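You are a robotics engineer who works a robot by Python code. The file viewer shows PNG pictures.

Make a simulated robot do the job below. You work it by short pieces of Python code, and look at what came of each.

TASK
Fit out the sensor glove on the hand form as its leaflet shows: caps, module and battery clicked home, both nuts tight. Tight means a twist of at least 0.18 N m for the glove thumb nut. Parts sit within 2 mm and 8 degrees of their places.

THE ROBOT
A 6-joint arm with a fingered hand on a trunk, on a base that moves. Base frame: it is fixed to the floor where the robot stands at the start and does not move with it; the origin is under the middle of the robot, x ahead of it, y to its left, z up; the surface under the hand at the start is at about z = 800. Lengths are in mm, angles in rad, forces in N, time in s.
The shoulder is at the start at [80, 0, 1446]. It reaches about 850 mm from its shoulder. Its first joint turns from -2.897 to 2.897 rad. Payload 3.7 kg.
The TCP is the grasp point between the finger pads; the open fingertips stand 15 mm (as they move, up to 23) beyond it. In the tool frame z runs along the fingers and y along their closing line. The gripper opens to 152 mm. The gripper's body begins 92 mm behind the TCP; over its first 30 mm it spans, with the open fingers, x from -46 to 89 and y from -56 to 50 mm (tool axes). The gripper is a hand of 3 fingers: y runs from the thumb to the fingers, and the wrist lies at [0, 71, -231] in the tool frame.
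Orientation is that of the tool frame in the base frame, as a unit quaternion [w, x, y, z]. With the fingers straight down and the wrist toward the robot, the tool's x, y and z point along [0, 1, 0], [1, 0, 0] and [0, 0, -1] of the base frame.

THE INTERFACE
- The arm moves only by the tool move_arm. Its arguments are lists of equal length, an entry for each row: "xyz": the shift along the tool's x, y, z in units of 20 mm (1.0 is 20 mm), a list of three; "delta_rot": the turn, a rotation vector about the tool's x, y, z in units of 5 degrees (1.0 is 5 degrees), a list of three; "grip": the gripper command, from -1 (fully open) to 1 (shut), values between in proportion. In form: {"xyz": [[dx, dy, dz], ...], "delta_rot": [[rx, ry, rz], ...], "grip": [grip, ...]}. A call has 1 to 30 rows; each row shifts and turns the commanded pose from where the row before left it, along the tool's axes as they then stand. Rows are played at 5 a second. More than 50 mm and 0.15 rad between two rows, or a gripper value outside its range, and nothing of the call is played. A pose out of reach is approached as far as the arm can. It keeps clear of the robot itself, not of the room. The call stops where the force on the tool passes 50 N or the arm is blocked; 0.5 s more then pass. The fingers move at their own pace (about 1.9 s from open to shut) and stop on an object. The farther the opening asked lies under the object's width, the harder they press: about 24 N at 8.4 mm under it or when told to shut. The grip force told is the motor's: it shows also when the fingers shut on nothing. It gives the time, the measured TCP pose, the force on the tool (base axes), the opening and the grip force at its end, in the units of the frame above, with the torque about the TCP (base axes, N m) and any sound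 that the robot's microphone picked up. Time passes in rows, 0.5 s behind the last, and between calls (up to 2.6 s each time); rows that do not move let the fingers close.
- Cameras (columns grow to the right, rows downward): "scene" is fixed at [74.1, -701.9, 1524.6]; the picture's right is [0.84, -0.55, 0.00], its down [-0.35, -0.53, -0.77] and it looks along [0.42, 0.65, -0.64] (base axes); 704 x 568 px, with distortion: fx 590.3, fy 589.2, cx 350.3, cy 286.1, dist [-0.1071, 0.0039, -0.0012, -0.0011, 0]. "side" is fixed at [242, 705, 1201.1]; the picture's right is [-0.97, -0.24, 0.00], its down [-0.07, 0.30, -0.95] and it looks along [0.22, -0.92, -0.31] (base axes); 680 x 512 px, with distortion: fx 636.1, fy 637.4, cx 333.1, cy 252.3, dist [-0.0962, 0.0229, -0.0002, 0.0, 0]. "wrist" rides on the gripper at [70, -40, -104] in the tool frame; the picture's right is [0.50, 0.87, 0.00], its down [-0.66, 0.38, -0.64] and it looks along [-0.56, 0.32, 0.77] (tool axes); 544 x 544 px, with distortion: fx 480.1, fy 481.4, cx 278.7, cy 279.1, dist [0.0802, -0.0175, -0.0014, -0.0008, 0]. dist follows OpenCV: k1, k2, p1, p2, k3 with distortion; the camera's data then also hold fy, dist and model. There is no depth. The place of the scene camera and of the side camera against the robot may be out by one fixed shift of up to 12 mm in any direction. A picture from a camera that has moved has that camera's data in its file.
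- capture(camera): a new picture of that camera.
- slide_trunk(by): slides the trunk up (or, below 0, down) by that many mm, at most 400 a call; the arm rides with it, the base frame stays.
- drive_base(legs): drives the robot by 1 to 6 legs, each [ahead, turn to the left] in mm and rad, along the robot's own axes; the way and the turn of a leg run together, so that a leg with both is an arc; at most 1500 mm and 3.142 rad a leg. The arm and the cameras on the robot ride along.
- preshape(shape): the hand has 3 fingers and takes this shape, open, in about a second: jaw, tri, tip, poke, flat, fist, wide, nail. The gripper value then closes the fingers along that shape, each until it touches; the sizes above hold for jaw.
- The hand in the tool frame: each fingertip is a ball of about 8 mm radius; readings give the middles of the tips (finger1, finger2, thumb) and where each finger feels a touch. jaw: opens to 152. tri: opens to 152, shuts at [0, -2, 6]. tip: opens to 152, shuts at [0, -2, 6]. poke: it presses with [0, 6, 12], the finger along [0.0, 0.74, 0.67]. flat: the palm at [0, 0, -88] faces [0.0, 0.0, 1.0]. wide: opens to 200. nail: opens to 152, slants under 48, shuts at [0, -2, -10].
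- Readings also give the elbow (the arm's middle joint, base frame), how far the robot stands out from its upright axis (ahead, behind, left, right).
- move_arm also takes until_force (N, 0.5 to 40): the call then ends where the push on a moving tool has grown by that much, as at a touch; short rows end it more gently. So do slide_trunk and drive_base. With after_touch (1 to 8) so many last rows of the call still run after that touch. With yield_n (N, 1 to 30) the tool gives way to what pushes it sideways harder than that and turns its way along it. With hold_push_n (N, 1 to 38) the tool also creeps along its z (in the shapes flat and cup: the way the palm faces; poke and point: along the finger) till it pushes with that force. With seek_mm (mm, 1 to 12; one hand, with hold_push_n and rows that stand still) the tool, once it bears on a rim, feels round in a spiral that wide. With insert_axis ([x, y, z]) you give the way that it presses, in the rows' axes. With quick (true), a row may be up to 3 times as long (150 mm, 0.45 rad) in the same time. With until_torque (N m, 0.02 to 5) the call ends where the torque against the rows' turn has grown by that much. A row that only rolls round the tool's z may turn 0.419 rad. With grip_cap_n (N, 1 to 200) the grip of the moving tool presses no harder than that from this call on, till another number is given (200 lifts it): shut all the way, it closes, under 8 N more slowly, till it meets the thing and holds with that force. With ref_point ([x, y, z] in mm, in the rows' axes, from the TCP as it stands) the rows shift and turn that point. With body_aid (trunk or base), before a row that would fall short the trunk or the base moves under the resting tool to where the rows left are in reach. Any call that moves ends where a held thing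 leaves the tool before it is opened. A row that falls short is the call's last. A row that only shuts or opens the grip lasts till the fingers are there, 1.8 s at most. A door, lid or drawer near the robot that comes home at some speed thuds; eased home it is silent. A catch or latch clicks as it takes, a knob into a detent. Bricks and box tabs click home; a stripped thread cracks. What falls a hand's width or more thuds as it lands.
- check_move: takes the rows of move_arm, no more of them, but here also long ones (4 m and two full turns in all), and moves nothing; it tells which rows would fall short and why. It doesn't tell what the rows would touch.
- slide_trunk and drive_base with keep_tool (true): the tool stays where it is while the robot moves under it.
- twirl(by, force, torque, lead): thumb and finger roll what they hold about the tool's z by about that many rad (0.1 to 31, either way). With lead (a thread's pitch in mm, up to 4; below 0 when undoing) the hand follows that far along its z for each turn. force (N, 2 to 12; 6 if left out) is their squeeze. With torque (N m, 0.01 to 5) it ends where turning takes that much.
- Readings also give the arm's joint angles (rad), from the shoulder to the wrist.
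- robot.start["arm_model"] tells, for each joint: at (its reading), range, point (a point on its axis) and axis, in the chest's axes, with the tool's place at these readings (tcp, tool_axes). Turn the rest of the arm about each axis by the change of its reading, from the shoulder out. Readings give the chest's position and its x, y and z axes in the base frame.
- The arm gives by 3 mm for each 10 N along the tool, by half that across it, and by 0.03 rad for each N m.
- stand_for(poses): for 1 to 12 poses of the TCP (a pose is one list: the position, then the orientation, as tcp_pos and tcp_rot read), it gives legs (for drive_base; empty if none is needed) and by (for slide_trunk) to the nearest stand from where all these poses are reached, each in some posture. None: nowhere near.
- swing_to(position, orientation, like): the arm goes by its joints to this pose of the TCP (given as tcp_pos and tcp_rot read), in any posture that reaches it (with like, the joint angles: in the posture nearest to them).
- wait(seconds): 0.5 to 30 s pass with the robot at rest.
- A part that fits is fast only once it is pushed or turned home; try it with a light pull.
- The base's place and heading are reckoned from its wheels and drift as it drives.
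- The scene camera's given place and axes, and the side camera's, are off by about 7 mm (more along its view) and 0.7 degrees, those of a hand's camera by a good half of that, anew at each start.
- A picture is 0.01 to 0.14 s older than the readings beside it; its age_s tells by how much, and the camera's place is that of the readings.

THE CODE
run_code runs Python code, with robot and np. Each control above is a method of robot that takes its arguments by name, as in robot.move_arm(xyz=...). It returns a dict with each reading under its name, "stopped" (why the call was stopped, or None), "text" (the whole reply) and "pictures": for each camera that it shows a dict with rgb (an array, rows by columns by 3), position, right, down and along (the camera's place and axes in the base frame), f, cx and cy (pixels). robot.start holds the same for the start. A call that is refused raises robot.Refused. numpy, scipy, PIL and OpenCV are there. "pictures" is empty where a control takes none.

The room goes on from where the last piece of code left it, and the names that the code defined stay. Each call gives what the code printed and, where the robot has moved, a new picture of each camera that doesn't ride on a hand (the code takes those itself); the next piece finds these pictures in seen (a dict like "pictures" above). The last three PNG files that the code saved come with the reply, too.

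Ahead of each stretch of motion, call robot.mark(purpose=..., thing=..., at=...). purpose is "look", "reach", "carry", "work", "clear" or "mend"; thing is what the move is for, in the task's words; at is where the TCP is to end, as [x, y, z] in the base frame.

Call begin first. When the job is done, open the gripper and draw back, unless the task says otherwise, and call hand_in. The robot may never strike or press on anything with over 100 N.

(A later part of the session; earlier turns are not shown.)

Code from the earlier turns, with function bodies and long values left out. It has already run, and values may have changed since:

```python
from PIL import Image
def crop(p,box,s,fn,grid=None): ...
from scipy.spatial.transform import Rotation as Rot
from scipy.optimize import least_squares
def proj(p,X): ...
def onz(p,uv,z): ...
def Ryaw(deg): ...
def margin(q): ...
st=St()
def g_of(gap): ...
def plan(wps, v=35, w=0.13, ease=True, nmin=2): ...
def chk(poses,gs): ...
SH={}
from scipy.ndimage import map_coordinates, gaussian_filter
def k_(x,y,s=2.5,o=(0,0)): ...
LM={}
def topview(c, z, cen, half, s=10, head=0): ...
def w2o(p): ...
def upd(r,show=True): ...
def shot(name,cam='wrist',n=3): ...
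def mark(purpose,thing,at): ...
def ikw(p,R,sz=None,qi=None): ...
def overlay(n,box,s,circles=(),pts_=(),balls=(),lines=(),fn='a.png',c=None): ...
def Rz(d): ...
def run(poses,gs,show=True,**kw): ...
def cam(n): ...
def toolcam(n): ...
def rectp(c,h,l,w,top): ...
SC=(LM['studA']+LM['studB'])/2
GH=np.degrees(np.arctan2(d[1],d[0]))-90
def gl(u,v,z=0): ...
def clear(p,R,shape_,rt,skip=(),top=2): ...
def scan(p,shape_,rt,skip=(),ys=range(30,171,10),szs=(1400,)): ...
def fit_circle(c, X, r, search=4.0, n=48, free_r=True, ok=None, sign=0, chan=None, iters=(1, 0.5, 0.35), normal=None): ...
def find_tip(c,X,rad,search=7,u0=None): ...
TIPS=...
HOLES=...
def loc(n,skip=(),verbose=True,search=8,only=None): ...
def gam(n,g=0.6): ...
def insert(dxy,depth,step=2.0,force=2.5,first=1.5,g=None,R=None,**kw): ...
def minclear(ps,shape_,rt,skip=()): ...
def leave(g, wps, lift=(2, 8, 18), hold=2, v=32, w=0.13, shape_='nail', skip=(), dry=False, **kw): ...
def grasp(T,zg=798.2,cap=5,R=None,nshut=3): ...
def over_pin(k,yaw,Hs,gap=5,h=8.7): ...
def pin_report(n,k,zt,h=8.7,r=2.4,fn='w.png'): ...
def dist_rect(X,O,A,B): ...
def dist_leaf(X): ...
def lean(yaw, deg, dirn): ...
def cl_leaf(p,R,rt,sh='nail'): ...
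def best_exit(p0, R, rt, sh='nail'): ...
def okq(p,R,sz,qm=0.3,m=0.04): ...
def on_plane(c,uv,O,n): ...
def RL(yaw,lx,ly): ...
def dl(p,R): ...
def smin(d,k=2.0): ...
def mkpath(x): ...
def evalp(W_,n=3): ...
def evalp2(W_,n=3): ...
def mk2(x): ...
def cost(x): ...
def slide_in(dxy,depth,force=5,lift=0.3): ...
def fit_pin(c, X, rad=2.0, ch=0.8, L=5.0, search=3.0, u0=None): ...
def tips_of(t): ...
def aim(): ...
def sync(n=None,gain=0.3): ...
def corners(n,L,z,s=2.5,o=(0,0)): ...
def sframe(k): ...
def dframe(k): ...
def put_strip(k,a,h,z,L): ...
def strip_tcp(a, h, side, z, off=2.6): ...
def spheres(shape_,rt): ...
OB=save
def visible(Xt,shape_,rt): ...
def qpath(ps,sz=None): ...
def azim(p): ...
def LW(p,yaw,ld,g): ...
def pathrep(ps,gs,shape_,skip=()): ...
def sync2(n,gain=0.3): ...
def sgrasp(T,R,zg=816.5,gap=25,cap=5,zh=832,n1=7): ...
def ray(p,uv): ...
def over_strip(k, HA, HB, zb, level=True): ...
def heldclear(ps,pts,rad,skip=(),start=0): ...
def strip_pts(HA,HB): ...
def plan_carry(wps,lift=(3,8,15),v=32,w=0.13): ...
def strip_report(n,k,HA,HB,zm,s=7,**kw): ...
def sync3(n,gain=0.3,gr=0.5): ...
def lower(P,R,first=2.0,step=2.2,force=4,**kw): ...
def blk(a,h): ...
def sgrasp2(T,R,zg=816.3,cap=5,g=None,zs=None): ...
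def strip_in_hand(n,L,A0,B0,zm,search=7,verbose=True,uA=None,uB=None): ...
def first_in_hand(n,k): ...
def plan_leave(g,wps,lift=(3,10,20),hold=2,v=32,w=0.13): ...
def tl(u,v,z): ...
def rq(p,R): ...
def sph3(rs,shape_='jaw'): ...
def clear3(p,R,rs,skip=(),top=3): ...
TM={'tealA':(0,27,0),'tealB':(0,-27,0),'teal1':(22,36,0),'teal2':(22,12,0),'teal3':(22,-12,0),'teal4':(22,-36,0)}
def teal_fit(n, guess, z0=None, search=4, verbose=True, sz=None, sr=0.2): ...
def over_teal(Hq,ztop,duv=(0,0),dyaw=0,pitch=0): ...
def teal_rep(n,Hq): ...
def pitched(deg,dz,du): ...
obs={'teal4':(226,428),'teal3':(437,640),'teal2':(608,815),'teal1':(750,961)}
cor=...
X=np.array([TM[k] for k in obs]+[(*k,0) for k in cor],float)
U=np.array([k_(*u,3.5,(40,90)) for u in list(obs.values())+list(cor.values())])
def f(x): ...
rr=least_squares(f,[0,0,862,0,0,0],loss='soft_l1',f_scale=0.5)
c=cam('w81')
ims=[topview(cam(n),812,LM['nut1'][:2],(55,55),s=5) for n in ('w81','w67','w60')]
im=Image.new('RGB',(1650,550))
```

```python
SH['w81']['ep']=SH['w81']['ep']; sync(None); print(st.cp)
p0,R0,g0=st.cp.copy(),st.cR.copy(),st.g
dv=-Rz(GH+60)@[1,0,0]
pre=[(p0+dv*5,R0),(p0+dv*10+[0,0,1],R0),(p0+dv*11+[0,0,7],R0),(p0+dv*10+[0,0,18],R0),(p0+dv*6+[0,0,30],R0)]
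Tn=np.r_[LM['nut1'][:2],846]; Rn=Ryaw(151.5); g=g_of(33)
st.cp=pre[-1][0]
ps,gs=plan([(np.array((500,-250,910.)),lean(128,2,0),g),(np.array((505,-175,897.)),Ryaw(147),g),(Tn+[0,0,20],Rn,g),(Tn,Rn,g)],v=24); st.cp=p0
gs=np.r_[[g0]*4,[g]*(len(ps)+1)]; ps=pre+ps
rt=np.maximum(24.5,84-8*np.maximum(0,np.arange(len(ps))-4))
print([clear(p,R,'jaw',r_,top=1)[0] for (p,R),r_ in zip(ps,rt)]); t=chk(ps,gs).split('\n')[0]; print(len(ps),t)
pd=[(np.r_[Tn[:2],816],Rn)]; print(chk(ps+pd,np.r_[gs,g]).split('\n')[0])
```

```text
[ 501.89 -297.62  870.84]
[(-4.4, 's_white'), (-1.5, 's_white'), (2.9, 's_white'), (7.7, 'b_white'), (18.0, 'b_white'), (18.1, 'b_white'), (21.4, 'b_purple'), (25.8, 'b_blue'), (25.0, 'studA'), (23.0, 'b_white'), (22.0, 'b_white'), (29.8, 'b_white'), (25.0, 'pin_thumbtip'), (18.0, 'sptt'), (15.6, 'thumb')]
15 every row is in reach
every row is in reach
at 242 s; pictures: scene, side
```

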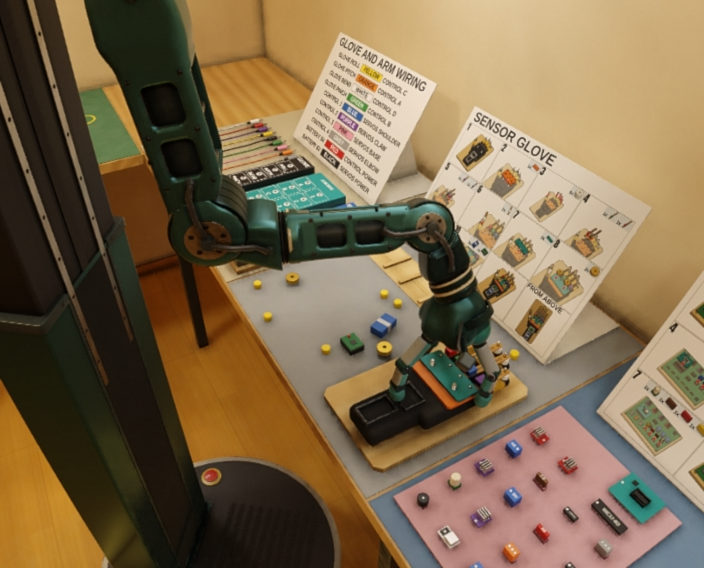

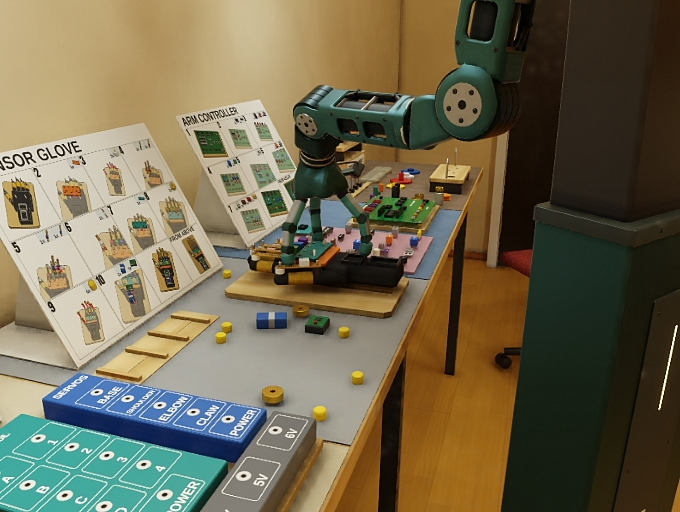

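```python
Tn=np.r_[LM['nut1'][:2],852]
st.cp=pre[-1][0]
ps,gs=plan([(np.array((500,-250,910.)),lean(128,2,0),g),(np.array((505,-175,898.)),Ryaw(147),g),(Tn+[0,0,18],Rn,g),(Tn,Rn,g)],v=22); st.cp=p0
gs=np.r_[[g0]*4,[g]*(len(ps)+1)]; ps=pre+ps
print([min(clear(p,R,'jaw',r_,top=1)[0] for r_ in (25,40,55,70,84)) for (p,R) in ps[4:]])
mark('reach','glove thumb nut',Tn)
r=run(ps,gs,grip_cap_n=200)
shot('w82'); loc('w82')
overlay('w82',(0,0,544,544),2,circles=[(LM['nut1'],3),(LM['nut1'],13)],fn='a.png')
shot('s14','scene'); crop(SH['s14'],(380,310,530,430),8,'c.png')
```

```text
[(9.4, 'studB'), (11.6, 'studB'), (16.6, 'studB'), (20.2, 'studA'), (20.3, 'studA'), (23.1, 'b_green'), (20.9, 'b_red'), (19.2, 'pin_thumbtip'), (13.9, 'pin_thumbtip'), (6.9, 's_white'), (2.8, 'thumb'), (0.2, 'thumb')]
t 245.3 p [ 506.32 -163.46  852.74] yaw 151.84 tilt [-0.1  -0.06] | rd-cmd [-0.29  0.35 -0.1 ] fk-cmd [ 0.22 -0.14  1.59] dR [-0.1  -0.06  0.34]
   F [0.1, -0.1, 1.5] M [-0.01, 0.01, 0.01] gap 33.1 ff 0.0 stop None q [-0.635, -0.229, 0.0, 1.73, -0.344, -0.876, -2.588] trunk 1477.6
   tips [[20.5, 12.1, 6.6], [-21.2, 12.5, 5.3], [0.0, -25.2, 5.5]]
w82 pose [ 506.16 -163.77  852.57] yaw 151.83 d [-0.16 -0.31 -0.18] [ 0.01  0.   -0.01] | ep-cmd [-0.19 -0.21  0.57] rms 0.01 []
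   used ['thumbtip']
at 245 s; pictures: scene, side, a.png, c.png
```

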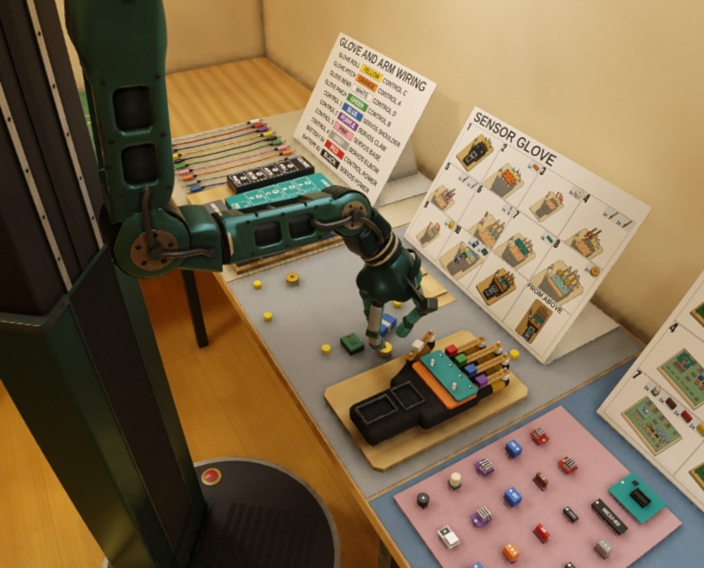

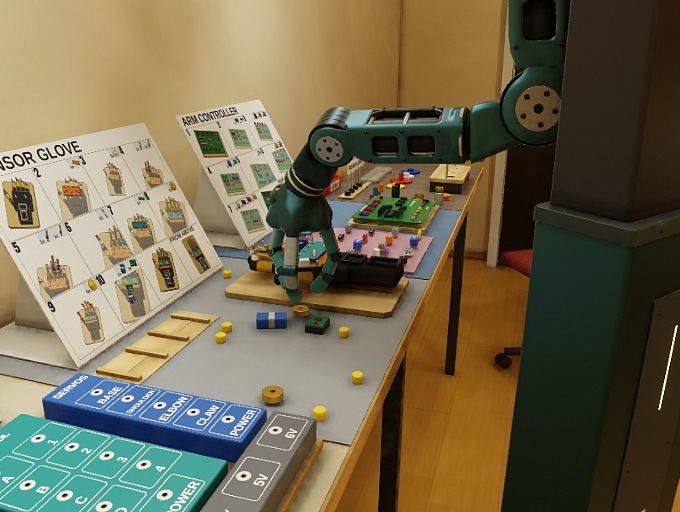

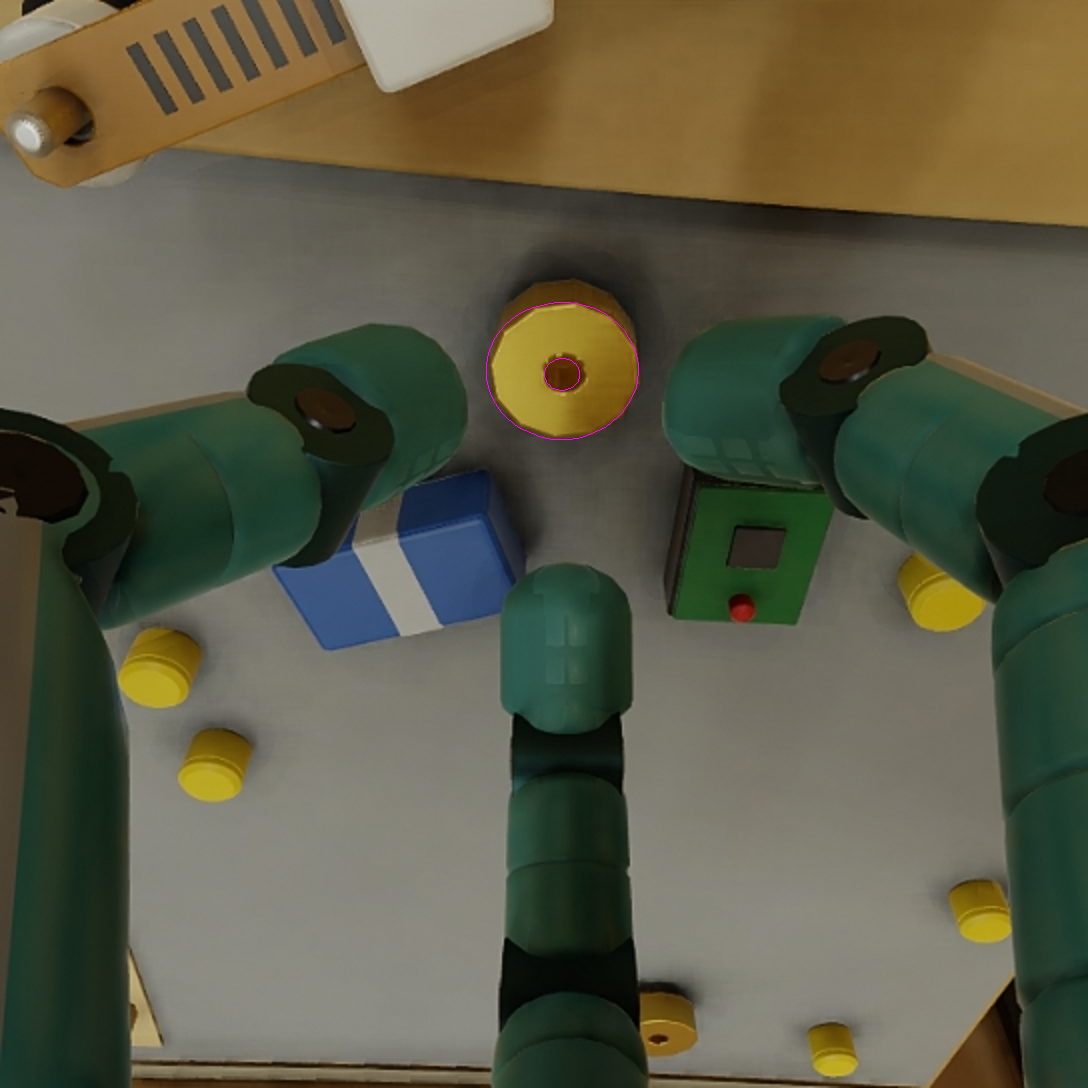

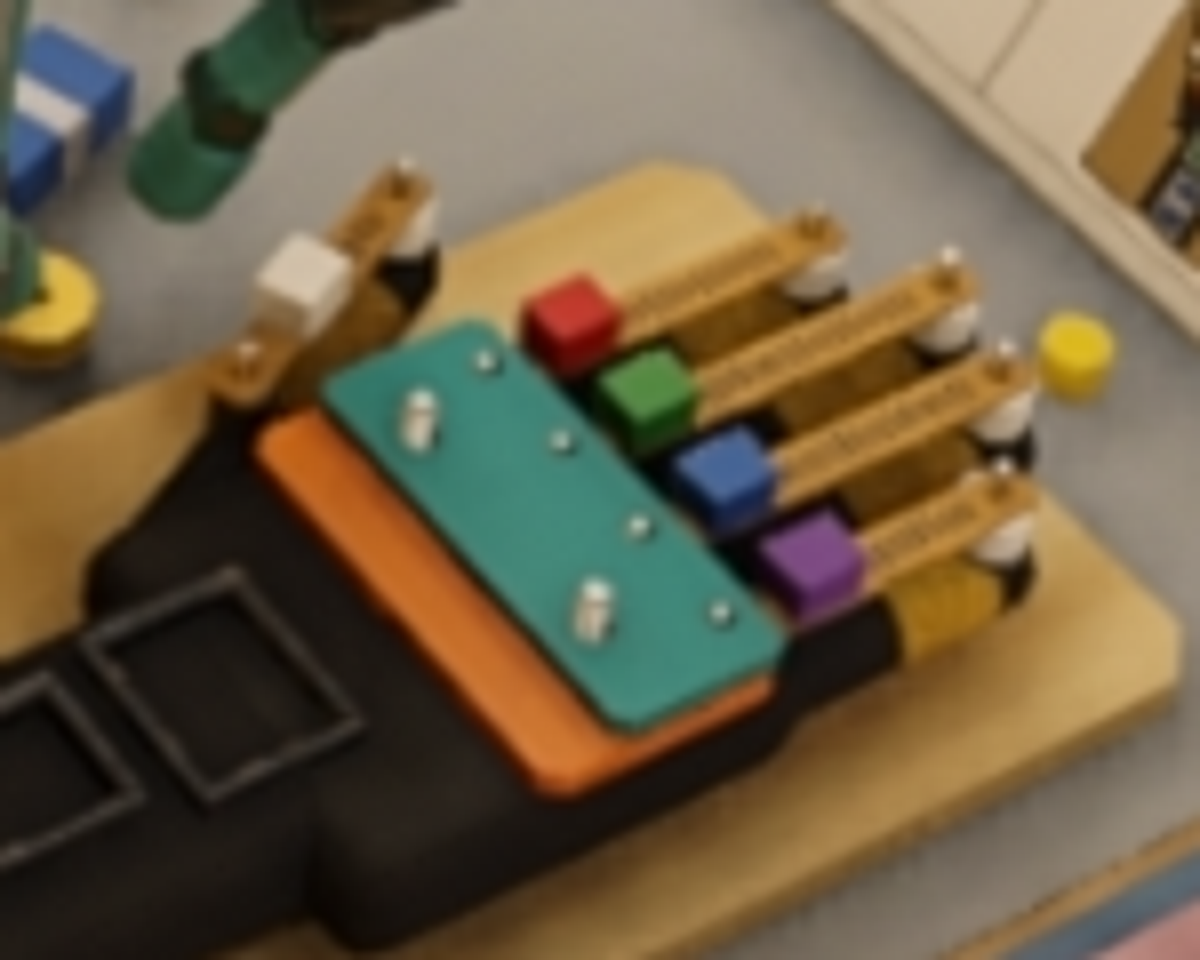

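```python
c=cam('w82'); f=fit_circle(c,LM['nut1'],12.75,search=3,n=48); print(f)
sync3('w82',gr=1.0)
Tn=np.r_[f[1][:2],816.4]; Rn=Ryaw(151.5)
print(clear(Tn,Rn,'jaw',24.5,skip=('nut1',),top=4))
mark('reach','glove thumb nut',Tn)
r=sgrasp2(Tn,Rn,zg=816.4,cap=8,zs=[848,841,832,824,819.5,817.2,816.4])
shot('w83'); loc('w83',skip=('nut1',)); crop(SH['w83'],(0,0,544,544),2,'a.png')
```

```text
(array([282.3 , 186.42]), array([ 505.78, -163.72,  812.42]), np.float64(12.395286065718613), np.float64(0.6041666666666666))
seen-aim [-0.3  -0.2   0.27]
[(2.2, 'board'), (3.1, 'batt'), (9.2, 'sptt'), (9.3, 'thumb')]
t 248.5 p [ 506.12 -163.01  818.71] yaw 151.42 tilt [ 0.06 -0.1 ] | rd-cmd [0.68 0.5  1.8 ] fk-cmd [0.   0.91 2.81] dR [ 0.06 -0.1  -0.08]
   F [0.6, 0.1, 1.2] M [0.02, -0.02, 0.03] gap 22.0 ff 6.9 stop None q [-0.642, -0.204, 0.0, 1.574, -0.4, -0.759, -2.505] trunk 1477.5
   tips [[14.7, 9.2, 6.1], [-14.5, 8.6, 6.0], [-0.9, -19.4, 5.7]]
   >> mean force: [-0.04, 0.12, 0.29]
   >> touch: [[11.3, 4.7, 6.1], [-10.8, 3.9, 6.0], [0.2, -14.0, 5.9]]
no landmarks
at 248 s; pictures: scene, side, a.png
```

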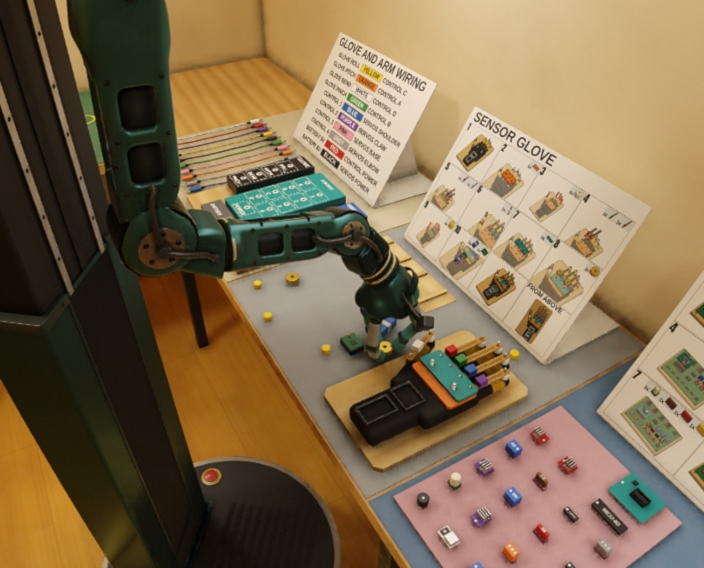

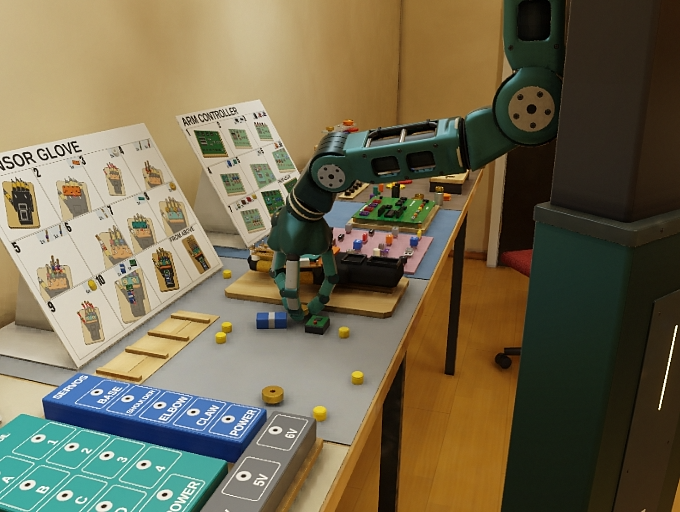

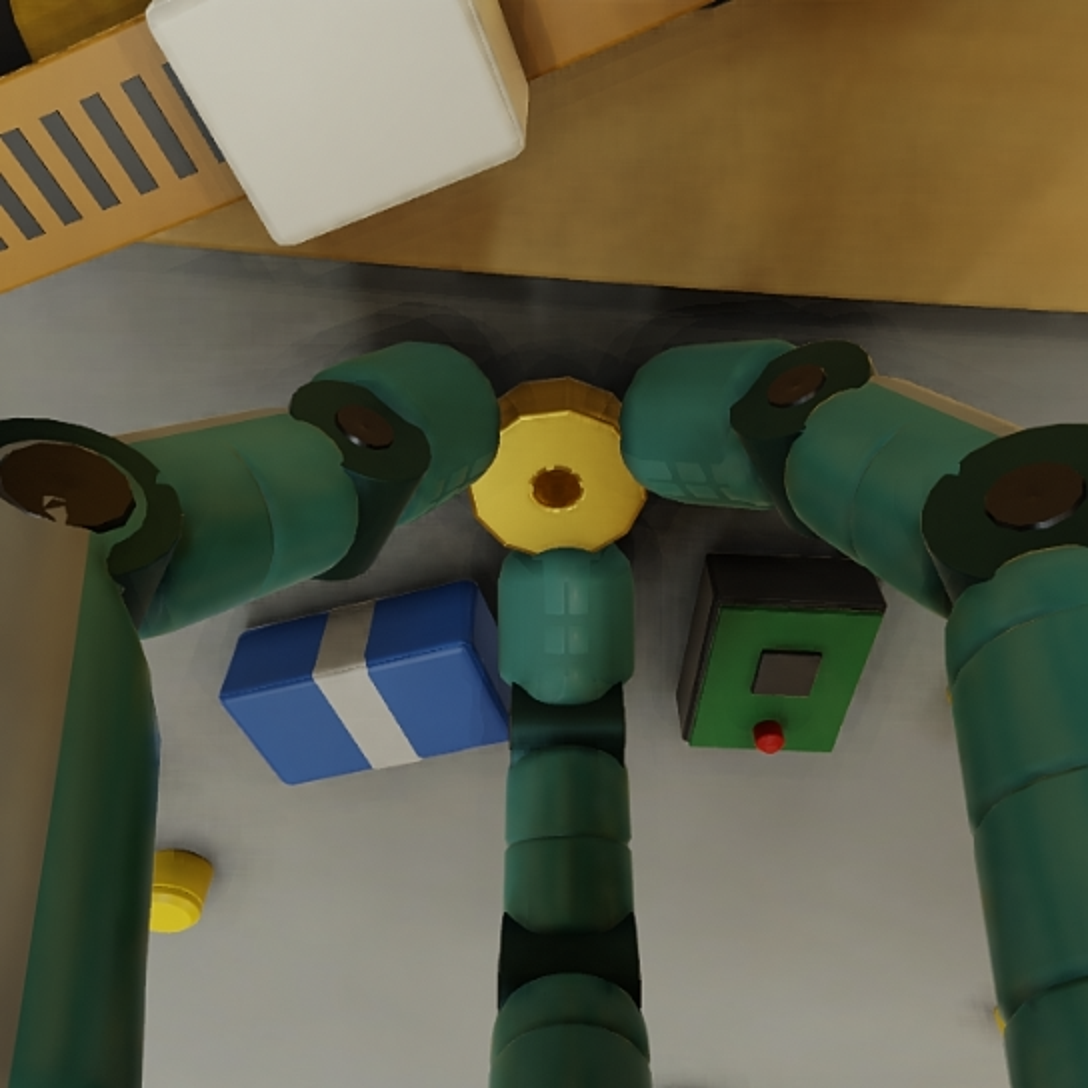

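```python
def fit_poly(c,X,R,nsides=12,search=3,ok=None,phase=None,free_r=True):
    # regular polygon in a plane z=const of the camera's frame; returns centre, circumradius, phase, support
    img=np.stack([gaussian_filter(c['rgb'][...,i].astype(float),0.7) for i in range(3)],-1); best=None
    def pts(x):
        a=x[3]+np.arange(nsides+1)*2*np.pi/nsides; V=np.c_[x[0]+x[2]*np.cos(a),x[1]+x[2]*np.sin(a),np.full(nsides+1,X[2])]
        P=np.concatenate([V[:-1]*(1-t)+V[1:]*t for t in (0.15,0.38,0.62,0.85)]); am=np.tile(a[:-1]+np.pi/nsides,4)
        return P,np.c_[np.cos(am),np.sin(am),0*am]
    for ph in ([phase] if phase is not None else np.arange(5)*2*np.pi/nsides/5):
        x=np.array([X[0],X[1],R,ph])
        for it in (1,0.6,0.4):
            P,N=pts(x); uv=proj(c,P); nn=proj(c,P+0.1*N)-uv; nn/=np.linalg.norm(nn,axis=1,keepdims=True)
            s=np.arange(-search*it-0.5,search*it+0.51,0.25); Pp=uv[:,None,:]+s[None,:,None]*nn[:,None,:]
            V=np.stack([map_coordinates(img[...,i],[Pp[...,1],Pp[...,0]],order=1,mode='nearest') for i in range(3)],-1)
            Gm=np.maximum(-(V[:,4:]-V[:,:-4])@np.array([0.6,0.6,-0.2]),0); sm=s[2:-2]; j=Gm.argmax(1); good=(j>0)&(j<len(sm)-1)&(Gm.max(1)>8); Q=uv+sm[j][:,None]*nn
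            if good.sum()<8: break
            r=least_squares(lambda y:np.r_[((proj(c,pts(y)[0])-Q)*nn).sum(1)[good],(y[2]-R)*(0.1 if free_r else 100)],x,loss='cauchy',f_scale=0.35); x=r.x
        else:
            sup=(np.abs(r.fun[:-1])<0.45).sum()/len(P)
            if best is None or sup>best[-1]: best=(np.array([x[0],x[1],X[2]]),x[2],x[3],sup)
    return best
print(fit_poly(cam('w82'),LM['nut1'],12.8))
print(fit_poly(cam('w45'),LM['nut2'],12.8),fit_poly(cam('w46'),LM['nut2'],12.8))
c=toolcam('w83')
for z in (4,5,6,7):
    X=onz(c,np.array([557,488])/2-0.25,z); print(z,X,fit_poly(c,X,12.8))
crop(gam('w83',0.9),(225,175,335,290),9,'a.png')
```

```text
(array([ 505.82, -163.73,  812.42]), np.float64(12.787977851723376), np.float64(0.3855263330404807), np.float64(0.875))
(array([468.05,  83.08, 812.03]), np.float64(12.514973816291304), np.float64(-0.03743755359973482), np.float64(0.8333333333333334)) (array([467.66,  83.25, 812.03]), np.float64(12.570092568270995), np.float64(0.4847895959171674), np.float64(0.7291666666666666))
4 [ 1.17 -1.82  4.  ] (array([ 1.22, -1.68,  4.  ]), np.float64(12.686849213570076), np.float64(0.1258196041472698), np.float64(0.5))
5 [ 0.54 -1.46  5.  ] (array([ 0.58, -1.32,  5.  ]), np.float64(12.79940066696102), np.float64(0.13459943056813412), np.float64(0.5208333333333334))
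6 [-0.08 -1.11  6.  ] (array([ 0.06, -0.87,  6.  ]), np.float64(12.894210526758984), np.float64(0.11099695388222273), np.float64(0.4791666666666667))
7 [-0.71 -0.75  7.  ] (array([-0.58, -0.53,  7.  ]), np.float64(13.028523760320208), np.float64(0.11500250610038162), np.float64(0.4791666666666667))
at 248 s; pictures: a.png
```

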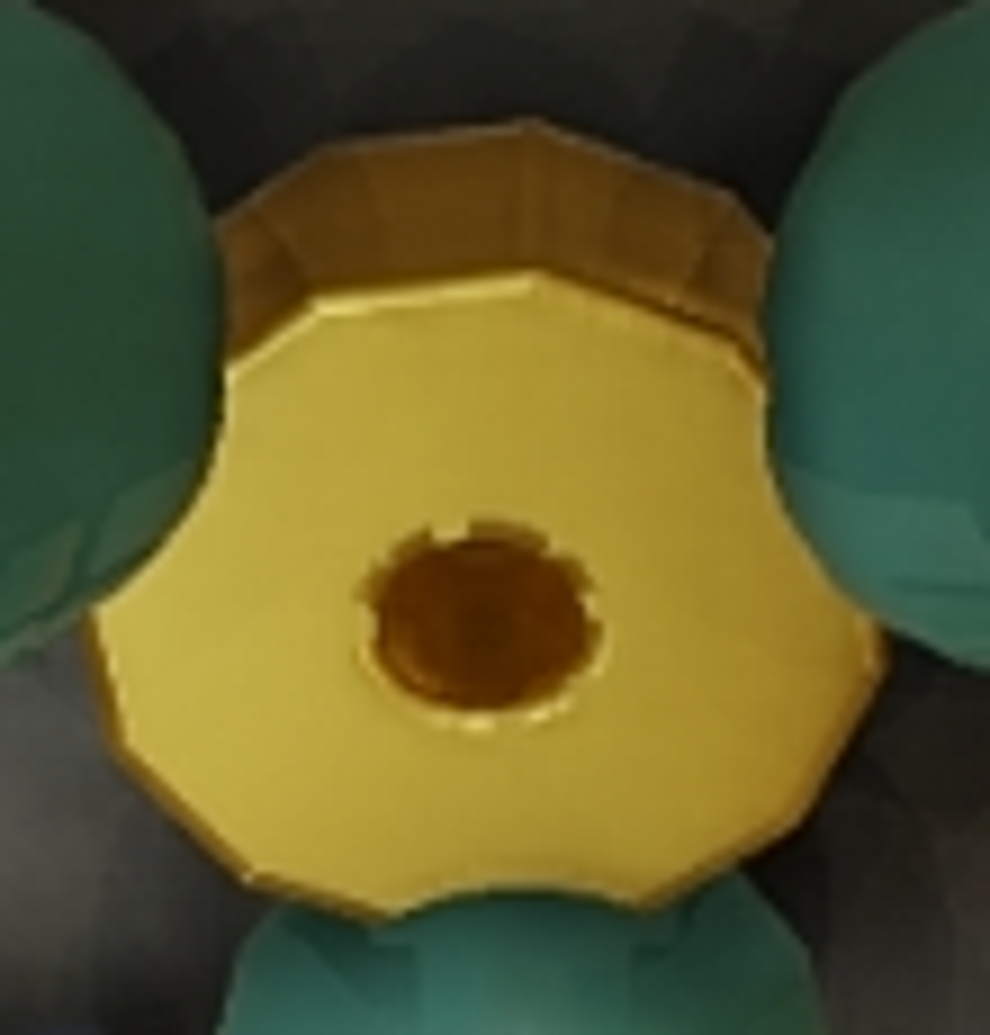

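```python
HOLES.pop('nut1',None); OB.pop('nut1')
SH['w83']['ep']=st.p-[0,0,0.9]; sync3('w83')
Hn=np.array([0.55,-1.4,5.0]); NH=12.4
def over_stud(k,yaw,Hn,gap): 
    R=Ryaw(yaw); return LM[k]+[0,0,gap+NH]-R@Hn,R
P,R=over_stud('studB',115,Hn,4.5)
a_=np.linspace(0,2*np.pi,12,endpoint=False); npts=np.r_[np.c_[13*np.cos(a_),13*np.sin(a_),0*a_+NH],[[0,0,NH]]]
wps=[(np.array((505,-166,870.)),Ryaw(150),1),(np.array((505,-205,905.)),Ryaw(140),1),(np.array((508,-280,910.)),Ryaw(123),1),(P+[0,3,7],Ryaw(115.5),1),(P,R,1)]
ps,gs=plan_carry(wps,lift=(2,8,18),v=28); t=chk(ps,gs).split('\n')[0]; print(t,len(ps)); cl=[clear(p,R_,'jaw',18.5,top=1)[0] for p,R_ in ps]; print(cl); hc=heldclear(ps,npts+Hn,0); print(hc)
if t.startswith('every') and min(hc[3:])[0]>3 and min(cl[3:])[0]>3:
    mark('carry','glove thumb nut',P)
    r=run(ps,gs)
    shot('w84'); loc('w84')
    f=fit_poly(toolcam('w84'),Hn,12.8); print(f)
    overlay('w84',(0,0,544,544),2,pts_=[LM[k] for k in TIPS],fn='a.png')
```

```text
seen-aim [0.25 0.46 1.37]
every row is in reach 13
[(4.9, 'batt'), (7.5, 'batt'), (11.5, 'batt'), (18.8, 'batt'), (25.4, 'sptt'), (26.6, 'b_white'), (21.1, 'b_white'), (23.0, 'b_white'), (20.3, 'studA'), (22.6, 'studA'), (19.3, 'studB'), (16.5, 'studB'), (12.4, 'studB')]
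[(16.7, 'board'), (16.7, 'board'), (17.6, 'board'), (22.6, 'board'), (37.6, 'batt'), (35.8, 'b_white'), (22.5, 'b_white'), (21.6, 'b_white'), (19.5, 'studA'), (19.1, 'studA'), (17.8, 'studB'), (12.1, 'studB'), (4.5, 'studB')]
t 251.6 p [ 506.98 -326.74  894.28] yaw 114.80 tilt [ 0.38 -0.15] | rd-cmd [-2.89 -2.52 -2.34] fk-cmd [-3.22 -1.93 -0.38] dR [ 0.38 -0.15 -0.2 ]
   F [-0.6, 0.1, -0.8] M [0.01, 0.0, -0.01] gap 21.9 ff 7.6 stop None q [-0.169, -0.03, 0.0, 1.698, -0.414, -1.1, -2.459] trunk 1477.6
   tips [[14.7, 9.2, 6.1], [-15.6, 8.4, 6.2], [-0.9, -19.4, 5.7]]
   >> touch: [[11.0, 4.8, 6.6], [-9.6, 4.1, 5.6], [-0.3, -14.2, 6.2]]
w84 pose [ 506.97 -326.56  894.11] yaw 114.84 d [-0.01  0.18 -0.17] [-0.04 -0.05  0.04] | ep-cmd [-3.07 -2.05 -1.53] rms 0.11 []
   used ['f1', 'f2', 'thumbtip', 'thumbbase', 'studA']
(array([ 0.7 , -1.89,  5.  ]), np.float64(12.476462824737814), np.float64(0.08204590879890984), np.float64(0.2916666666666667))
at 252 s; pictures: scene, side, a.png
```

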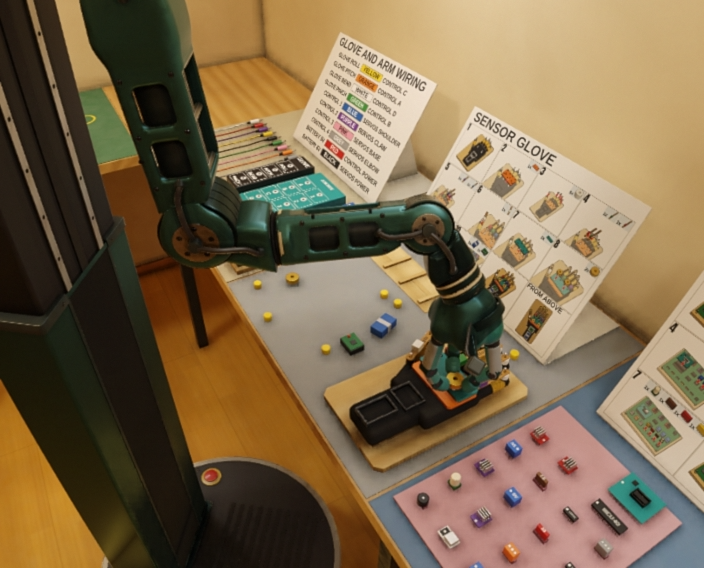

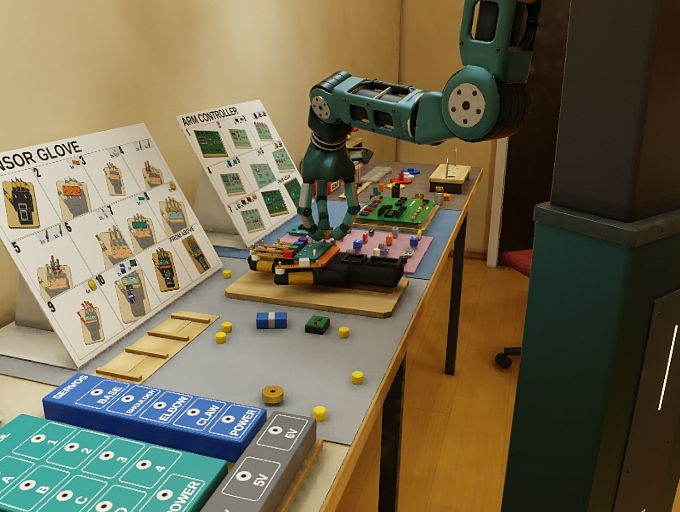

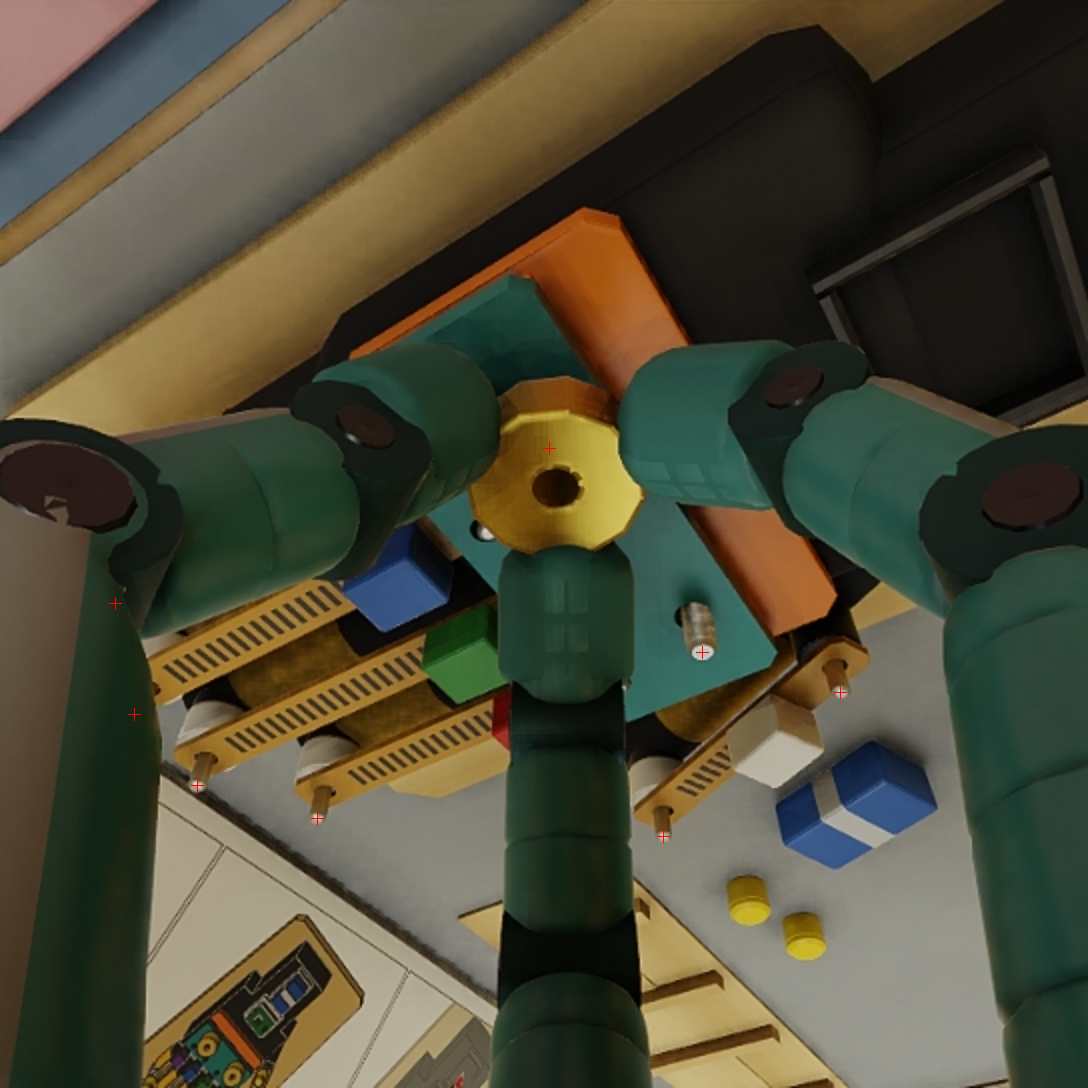

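```python
Hn=np.array([0.55,-1.6,5.0])
sync3('w84')
P,R=over_stud('studB',115,Hn,0); print(P-st.cp)
mark('carry','glove thumb nut',P-[0,0,4])
ps=[(P+[0,0,dz],R) for dz in (2.6,1.4,0,-1.3,-2.6,-3.9,-5.2,-6.5)]
r=run(ps,[1]*len(ps),until_force=3.5)
shot('w85'); loc('w85',skip=('studB',))
def nut_rep(n,k,Hn):
    ep,eR=SH[n]['ep'],SH[n]['eR']; print('nut bottom - stud top',ep+eR@(Hn+[0,0,NH])-LM[k])
    overlay(n,(200,150,360,310),6,circles=[(Hn,3.5),(Hn,12.8),(Hn+[0,0,NH],12.8)],c=toolcam(n),fn='a.png')
nut_rep('w85','studB',Hn)
```

```text
seen-aim [-2.41 -1.69 -0.47]
[ 1.3   1.04 -3.3 ]
t 253.7 p [ 510.17 -324.16  885.  ] yaw 114.69 tilt [-0.25  0.06] | rd-cmd [ 0.04  0.46 -1.04] fk-cmd [ 0.4  -0.11  1.75] dR [-0.25  0.06 -0.31]
   F [-0.2, 0.5, 2.0] M [-0.01, 0.0, -0.01] gap 21.1 ff 8.6 stop None q [-0.188, -0.024, 0.0, 1.656, -0.44, -1.072, -2.426] trunk 1477.6
   tips [[14.7, 9.2, 6.1], [-14.9, 8.6, 5.9], [0.1, -18.8, 6.3]]
   >> touch: [[11.3, 4.4, 5.8], [-11.4, 3.7, 6.1], [-0.6, -14.1, 5.7]]
w85 pose [ 509.67 -324.57  885.51] yaw 114.78 d [-0.5  -0.41  0.51] [ 0.   -0.09  0.09] | ep-cmd [-0.28 -0.23  0.87] rms 0.13 []
   used ['f1', 'f2', 'thumbtip', 'thumbbase', 'studA']
nut bottom - stud top [-0.28 -0.31 -5.62]
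at 254 s; pictures: scene, side, a.png
```

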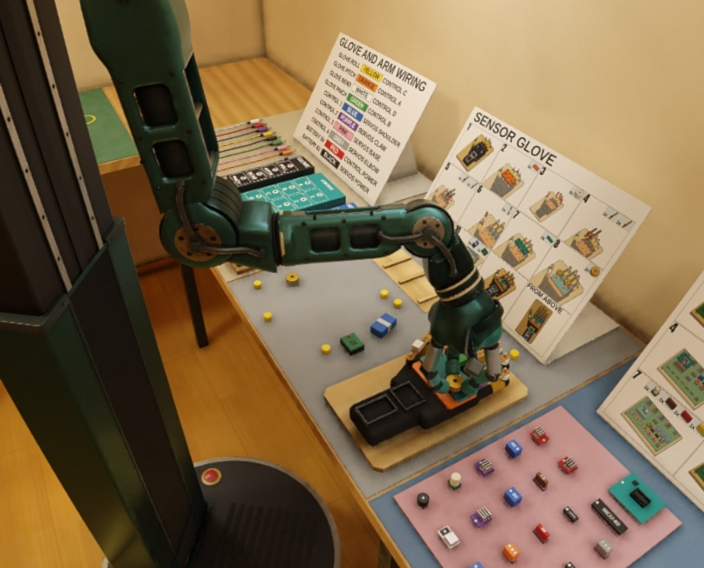

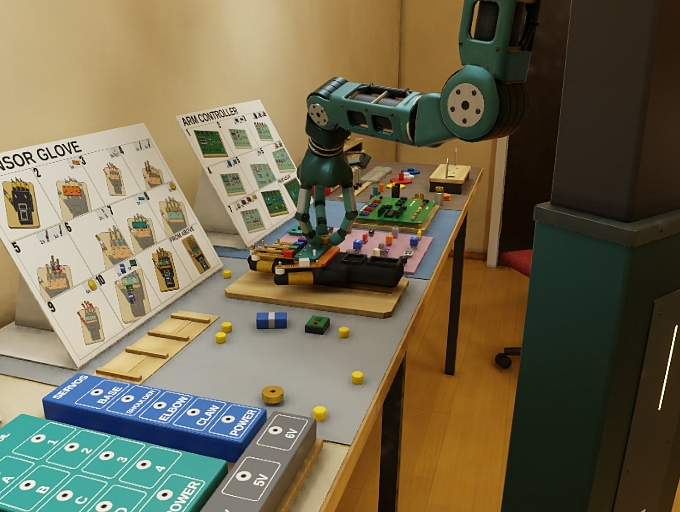

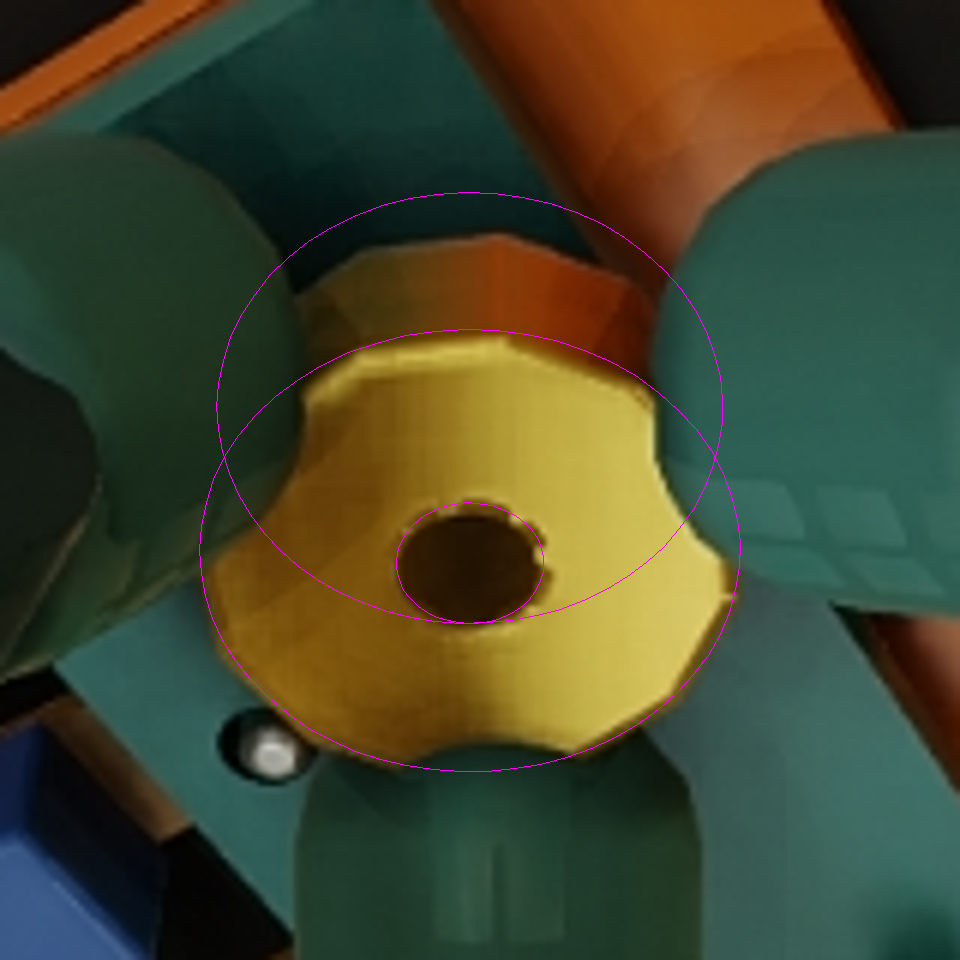

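```python
mark('work','glove thumb nut',st.cp-[0,0,2])
r=robot.twirl(by=6.3,force=7,torque=0.24,lead=2.0)
upd(r); print(r['text'])
shot('w86'); loc('w86',skip=('studB',))
crop(SH['w86'],(100,100,450,450),3,'a.png')
```

```text
t 297.1 p [ 509.83 -325.3   883.39] yaw 53.36 tilt [-1.05 -0.61] | rd-cmd [ 0.52 -0.85 -1.64] fk-cmd [-0.76 -1.08 -0.86] dR [ -0.62  -1.12 -61.63]
   F [0.2, -0.4, 0.5] M [0.01, -0.02, -0.02] gap 30.7 ff 0.1 stop None q [-0.272, 0.169, 0.0, 1.408, -0.7, -1.693, -1.412] trunk 1477.5
   tips [[19.9, 10.9, 6.8], [-20.0, 10.3, 6.3], [-0.3, -23.0, 6.6]]
   >> mean force: [0.01, -0.3, -0.09]
   >> fingers rolled: 6.301
   >> strokes: 6
time: 297.1
tcp_pos: [511.6, -320.3, 883.0]
tcp_rot: [0.008, 0.308, 0.951, -0.007]
force: [0.2, -0.4, 0.5]
mean force: [0.01, -0.3, -0.09]
moment: [0.01, -0.02, -0.02]
finger_gap: 30.7
finger_force: 0.1
shape: tip
fingertips: [[19.9, 10.9, 6.8], [-20.0, 10.3, 6.3], [-0.3, -23.0, 6.6]]
joint angles: [-0.272, 0.169, 0.0, 1.408, -0.7, -1.693, -1.412]
elbow: [311.4, -151.1, 1146.0]
trunk travel left (down, up): [-837.0, 3.0]
robot x, y, heading: [164.8, -61.5, -0.695]
stands out: [490.0, 268.0, 304.0, 304.0]
chest position: [165.7, -62.6, 1477.5]
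chest axes: [[0.7667, -0.6421, 0.0], [0.6421, 0.7667, 0.0], [0.0, 0.0, 1.0]]
fingers rolled: 6.301
strokes: 6
w86 pose [ 509.69 -326.02  883.26] yaw 53.34 d [-0.14 -0.72 -0.14] [-0.01  0.01 -0.02] | ep-cmd [-0.26 -1.69 -1.38] rms 0.17 []
   used ['f1', 'f2', 'f3']
at 297 s; pictures: scene, side, a.png
```

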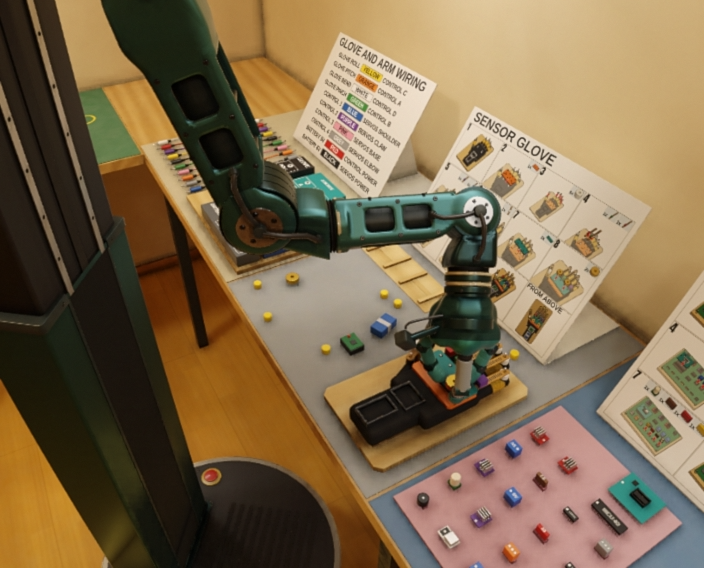

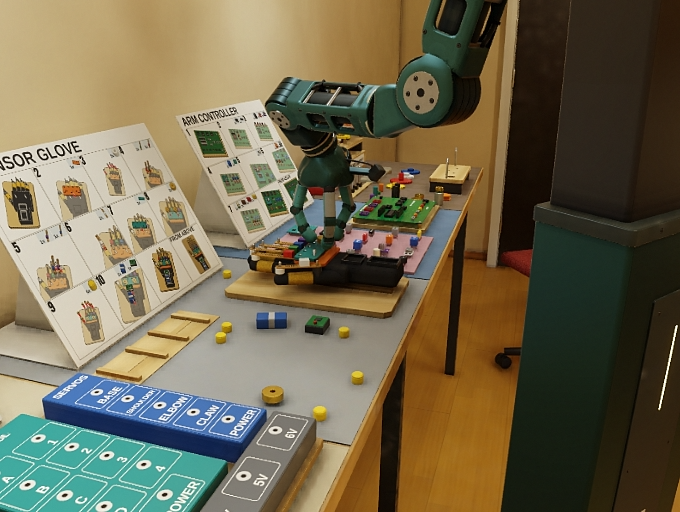

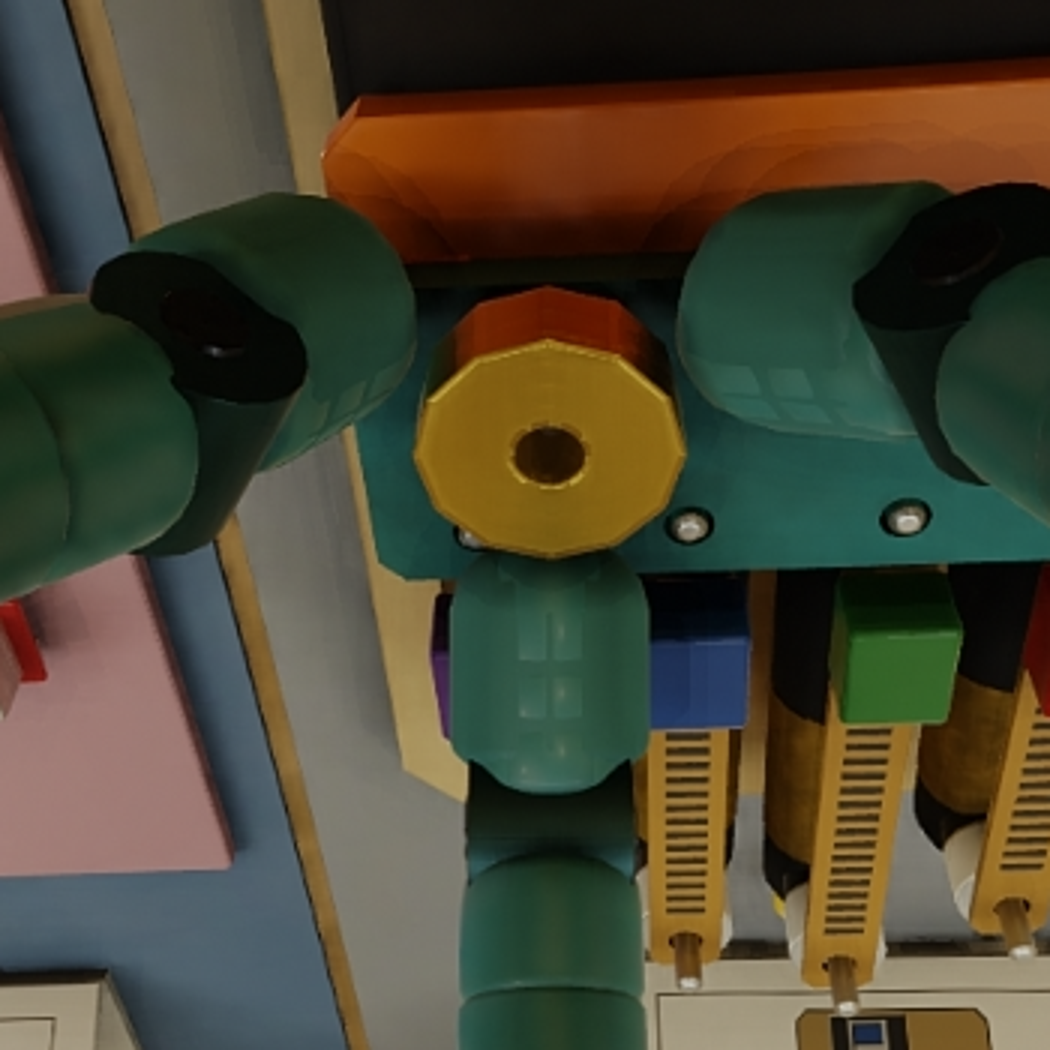

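```python
def nut_z(n,k,z0,verbose=True):
    c=cam(n); S=LM[k]; best=None
    for dz in (-1.5,0,1.5):
        f=fit_poly(c,np.r_[S[:2],z0+dz],12.75,search=4)
        if f is not None and (best is None or f[3]>best[3]): best=f
    u=proj(c,best[0])[0]; d=ray(c,u)[0]; o=c['position']
    t=((S[:2]-o[:2])@d[:2])/(d[:2]@d[:2]); X=o+t*d
    Rr=best[1]*(o[2]-X[2])/(o[2]-best[0][2])
    if verbose: print(n,'nut top z %.2f'%X[2],'side off',(X-S)[:2],'R %.2f'%Rr,'phase deg %.1f'%(np.degrees(best[2])%30),'sup %.2f'%best[3])
    return X[2]
nut_z('w85','studB',880.5); nut_z('w86','studB',879)
```

```text
w85 nut top z 880.65 side off [ 0.29 -0.21] R 12.73 phase deg 17.8 sup 0.52
w86 nut top z 879.90 side off [0.02 0.13] R 12.97 phase deg 25.6 sup 0.90
at 297 s; pictures: none, as the robot has not moved
```

```python
st.cp=st.p.copy(); st.cR=st.R.copy()
mark('work','glove thumb nut',st.cp-[0,0,1.2])
r=robot.twirl(by=12.6,force=7,torque=0.24,lead=0.6)
upd(r)
shot('w87'); loc('w87',skip=('studB',))
crop(SH['w87'],(100,100,450,450),3,'a.png'); nut_z('w87','studB',878)
```

```text
t 362.1 p [ 510.32 -326.21  881.76] yaw 33.04 tilt [-1.7  -0.24] | rd-cmd [ 0.23 -0.98 -2.49] fk-cmd [ 0.75 -0.83 -0.76] dR [ -0.49  -0.12 -20.31]
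   F [-0.7, 0.0, 0.3] M [0.02, 0.02, 0.02] gap 29.1 ff 0.1 stop None q [-0.255, 0.246, 0.0, 1.295, -0.639, -1.868, -1.11] trunk 1477.5
   tips [[19.9, 12.0, 6.7], [-19.4, 11.4, 7.0], [-0.3, -23.0, 6.6]]
   >> mean force: [0.23, 0.19, -0.45]
   >> fingers rolled: 8.727
   >> strokes: 8
w87 pose [ 510.02 -326.27  881.64] yaw 33.17 d [-0.3  -0.06 -0.12] [-0.04 -0.08  0.12] | ep-cmd [ 0.19 -0.97 -1.75] rms 0.11 []
   used ['f2', 'f3', 'f4', 'studA']
w87 nut top z 878.93 side off [-0.07 -0.13] R 12.96 phase deg 17.4 sup 0.92
at 362 s; pictures: scene, side, a.png
```

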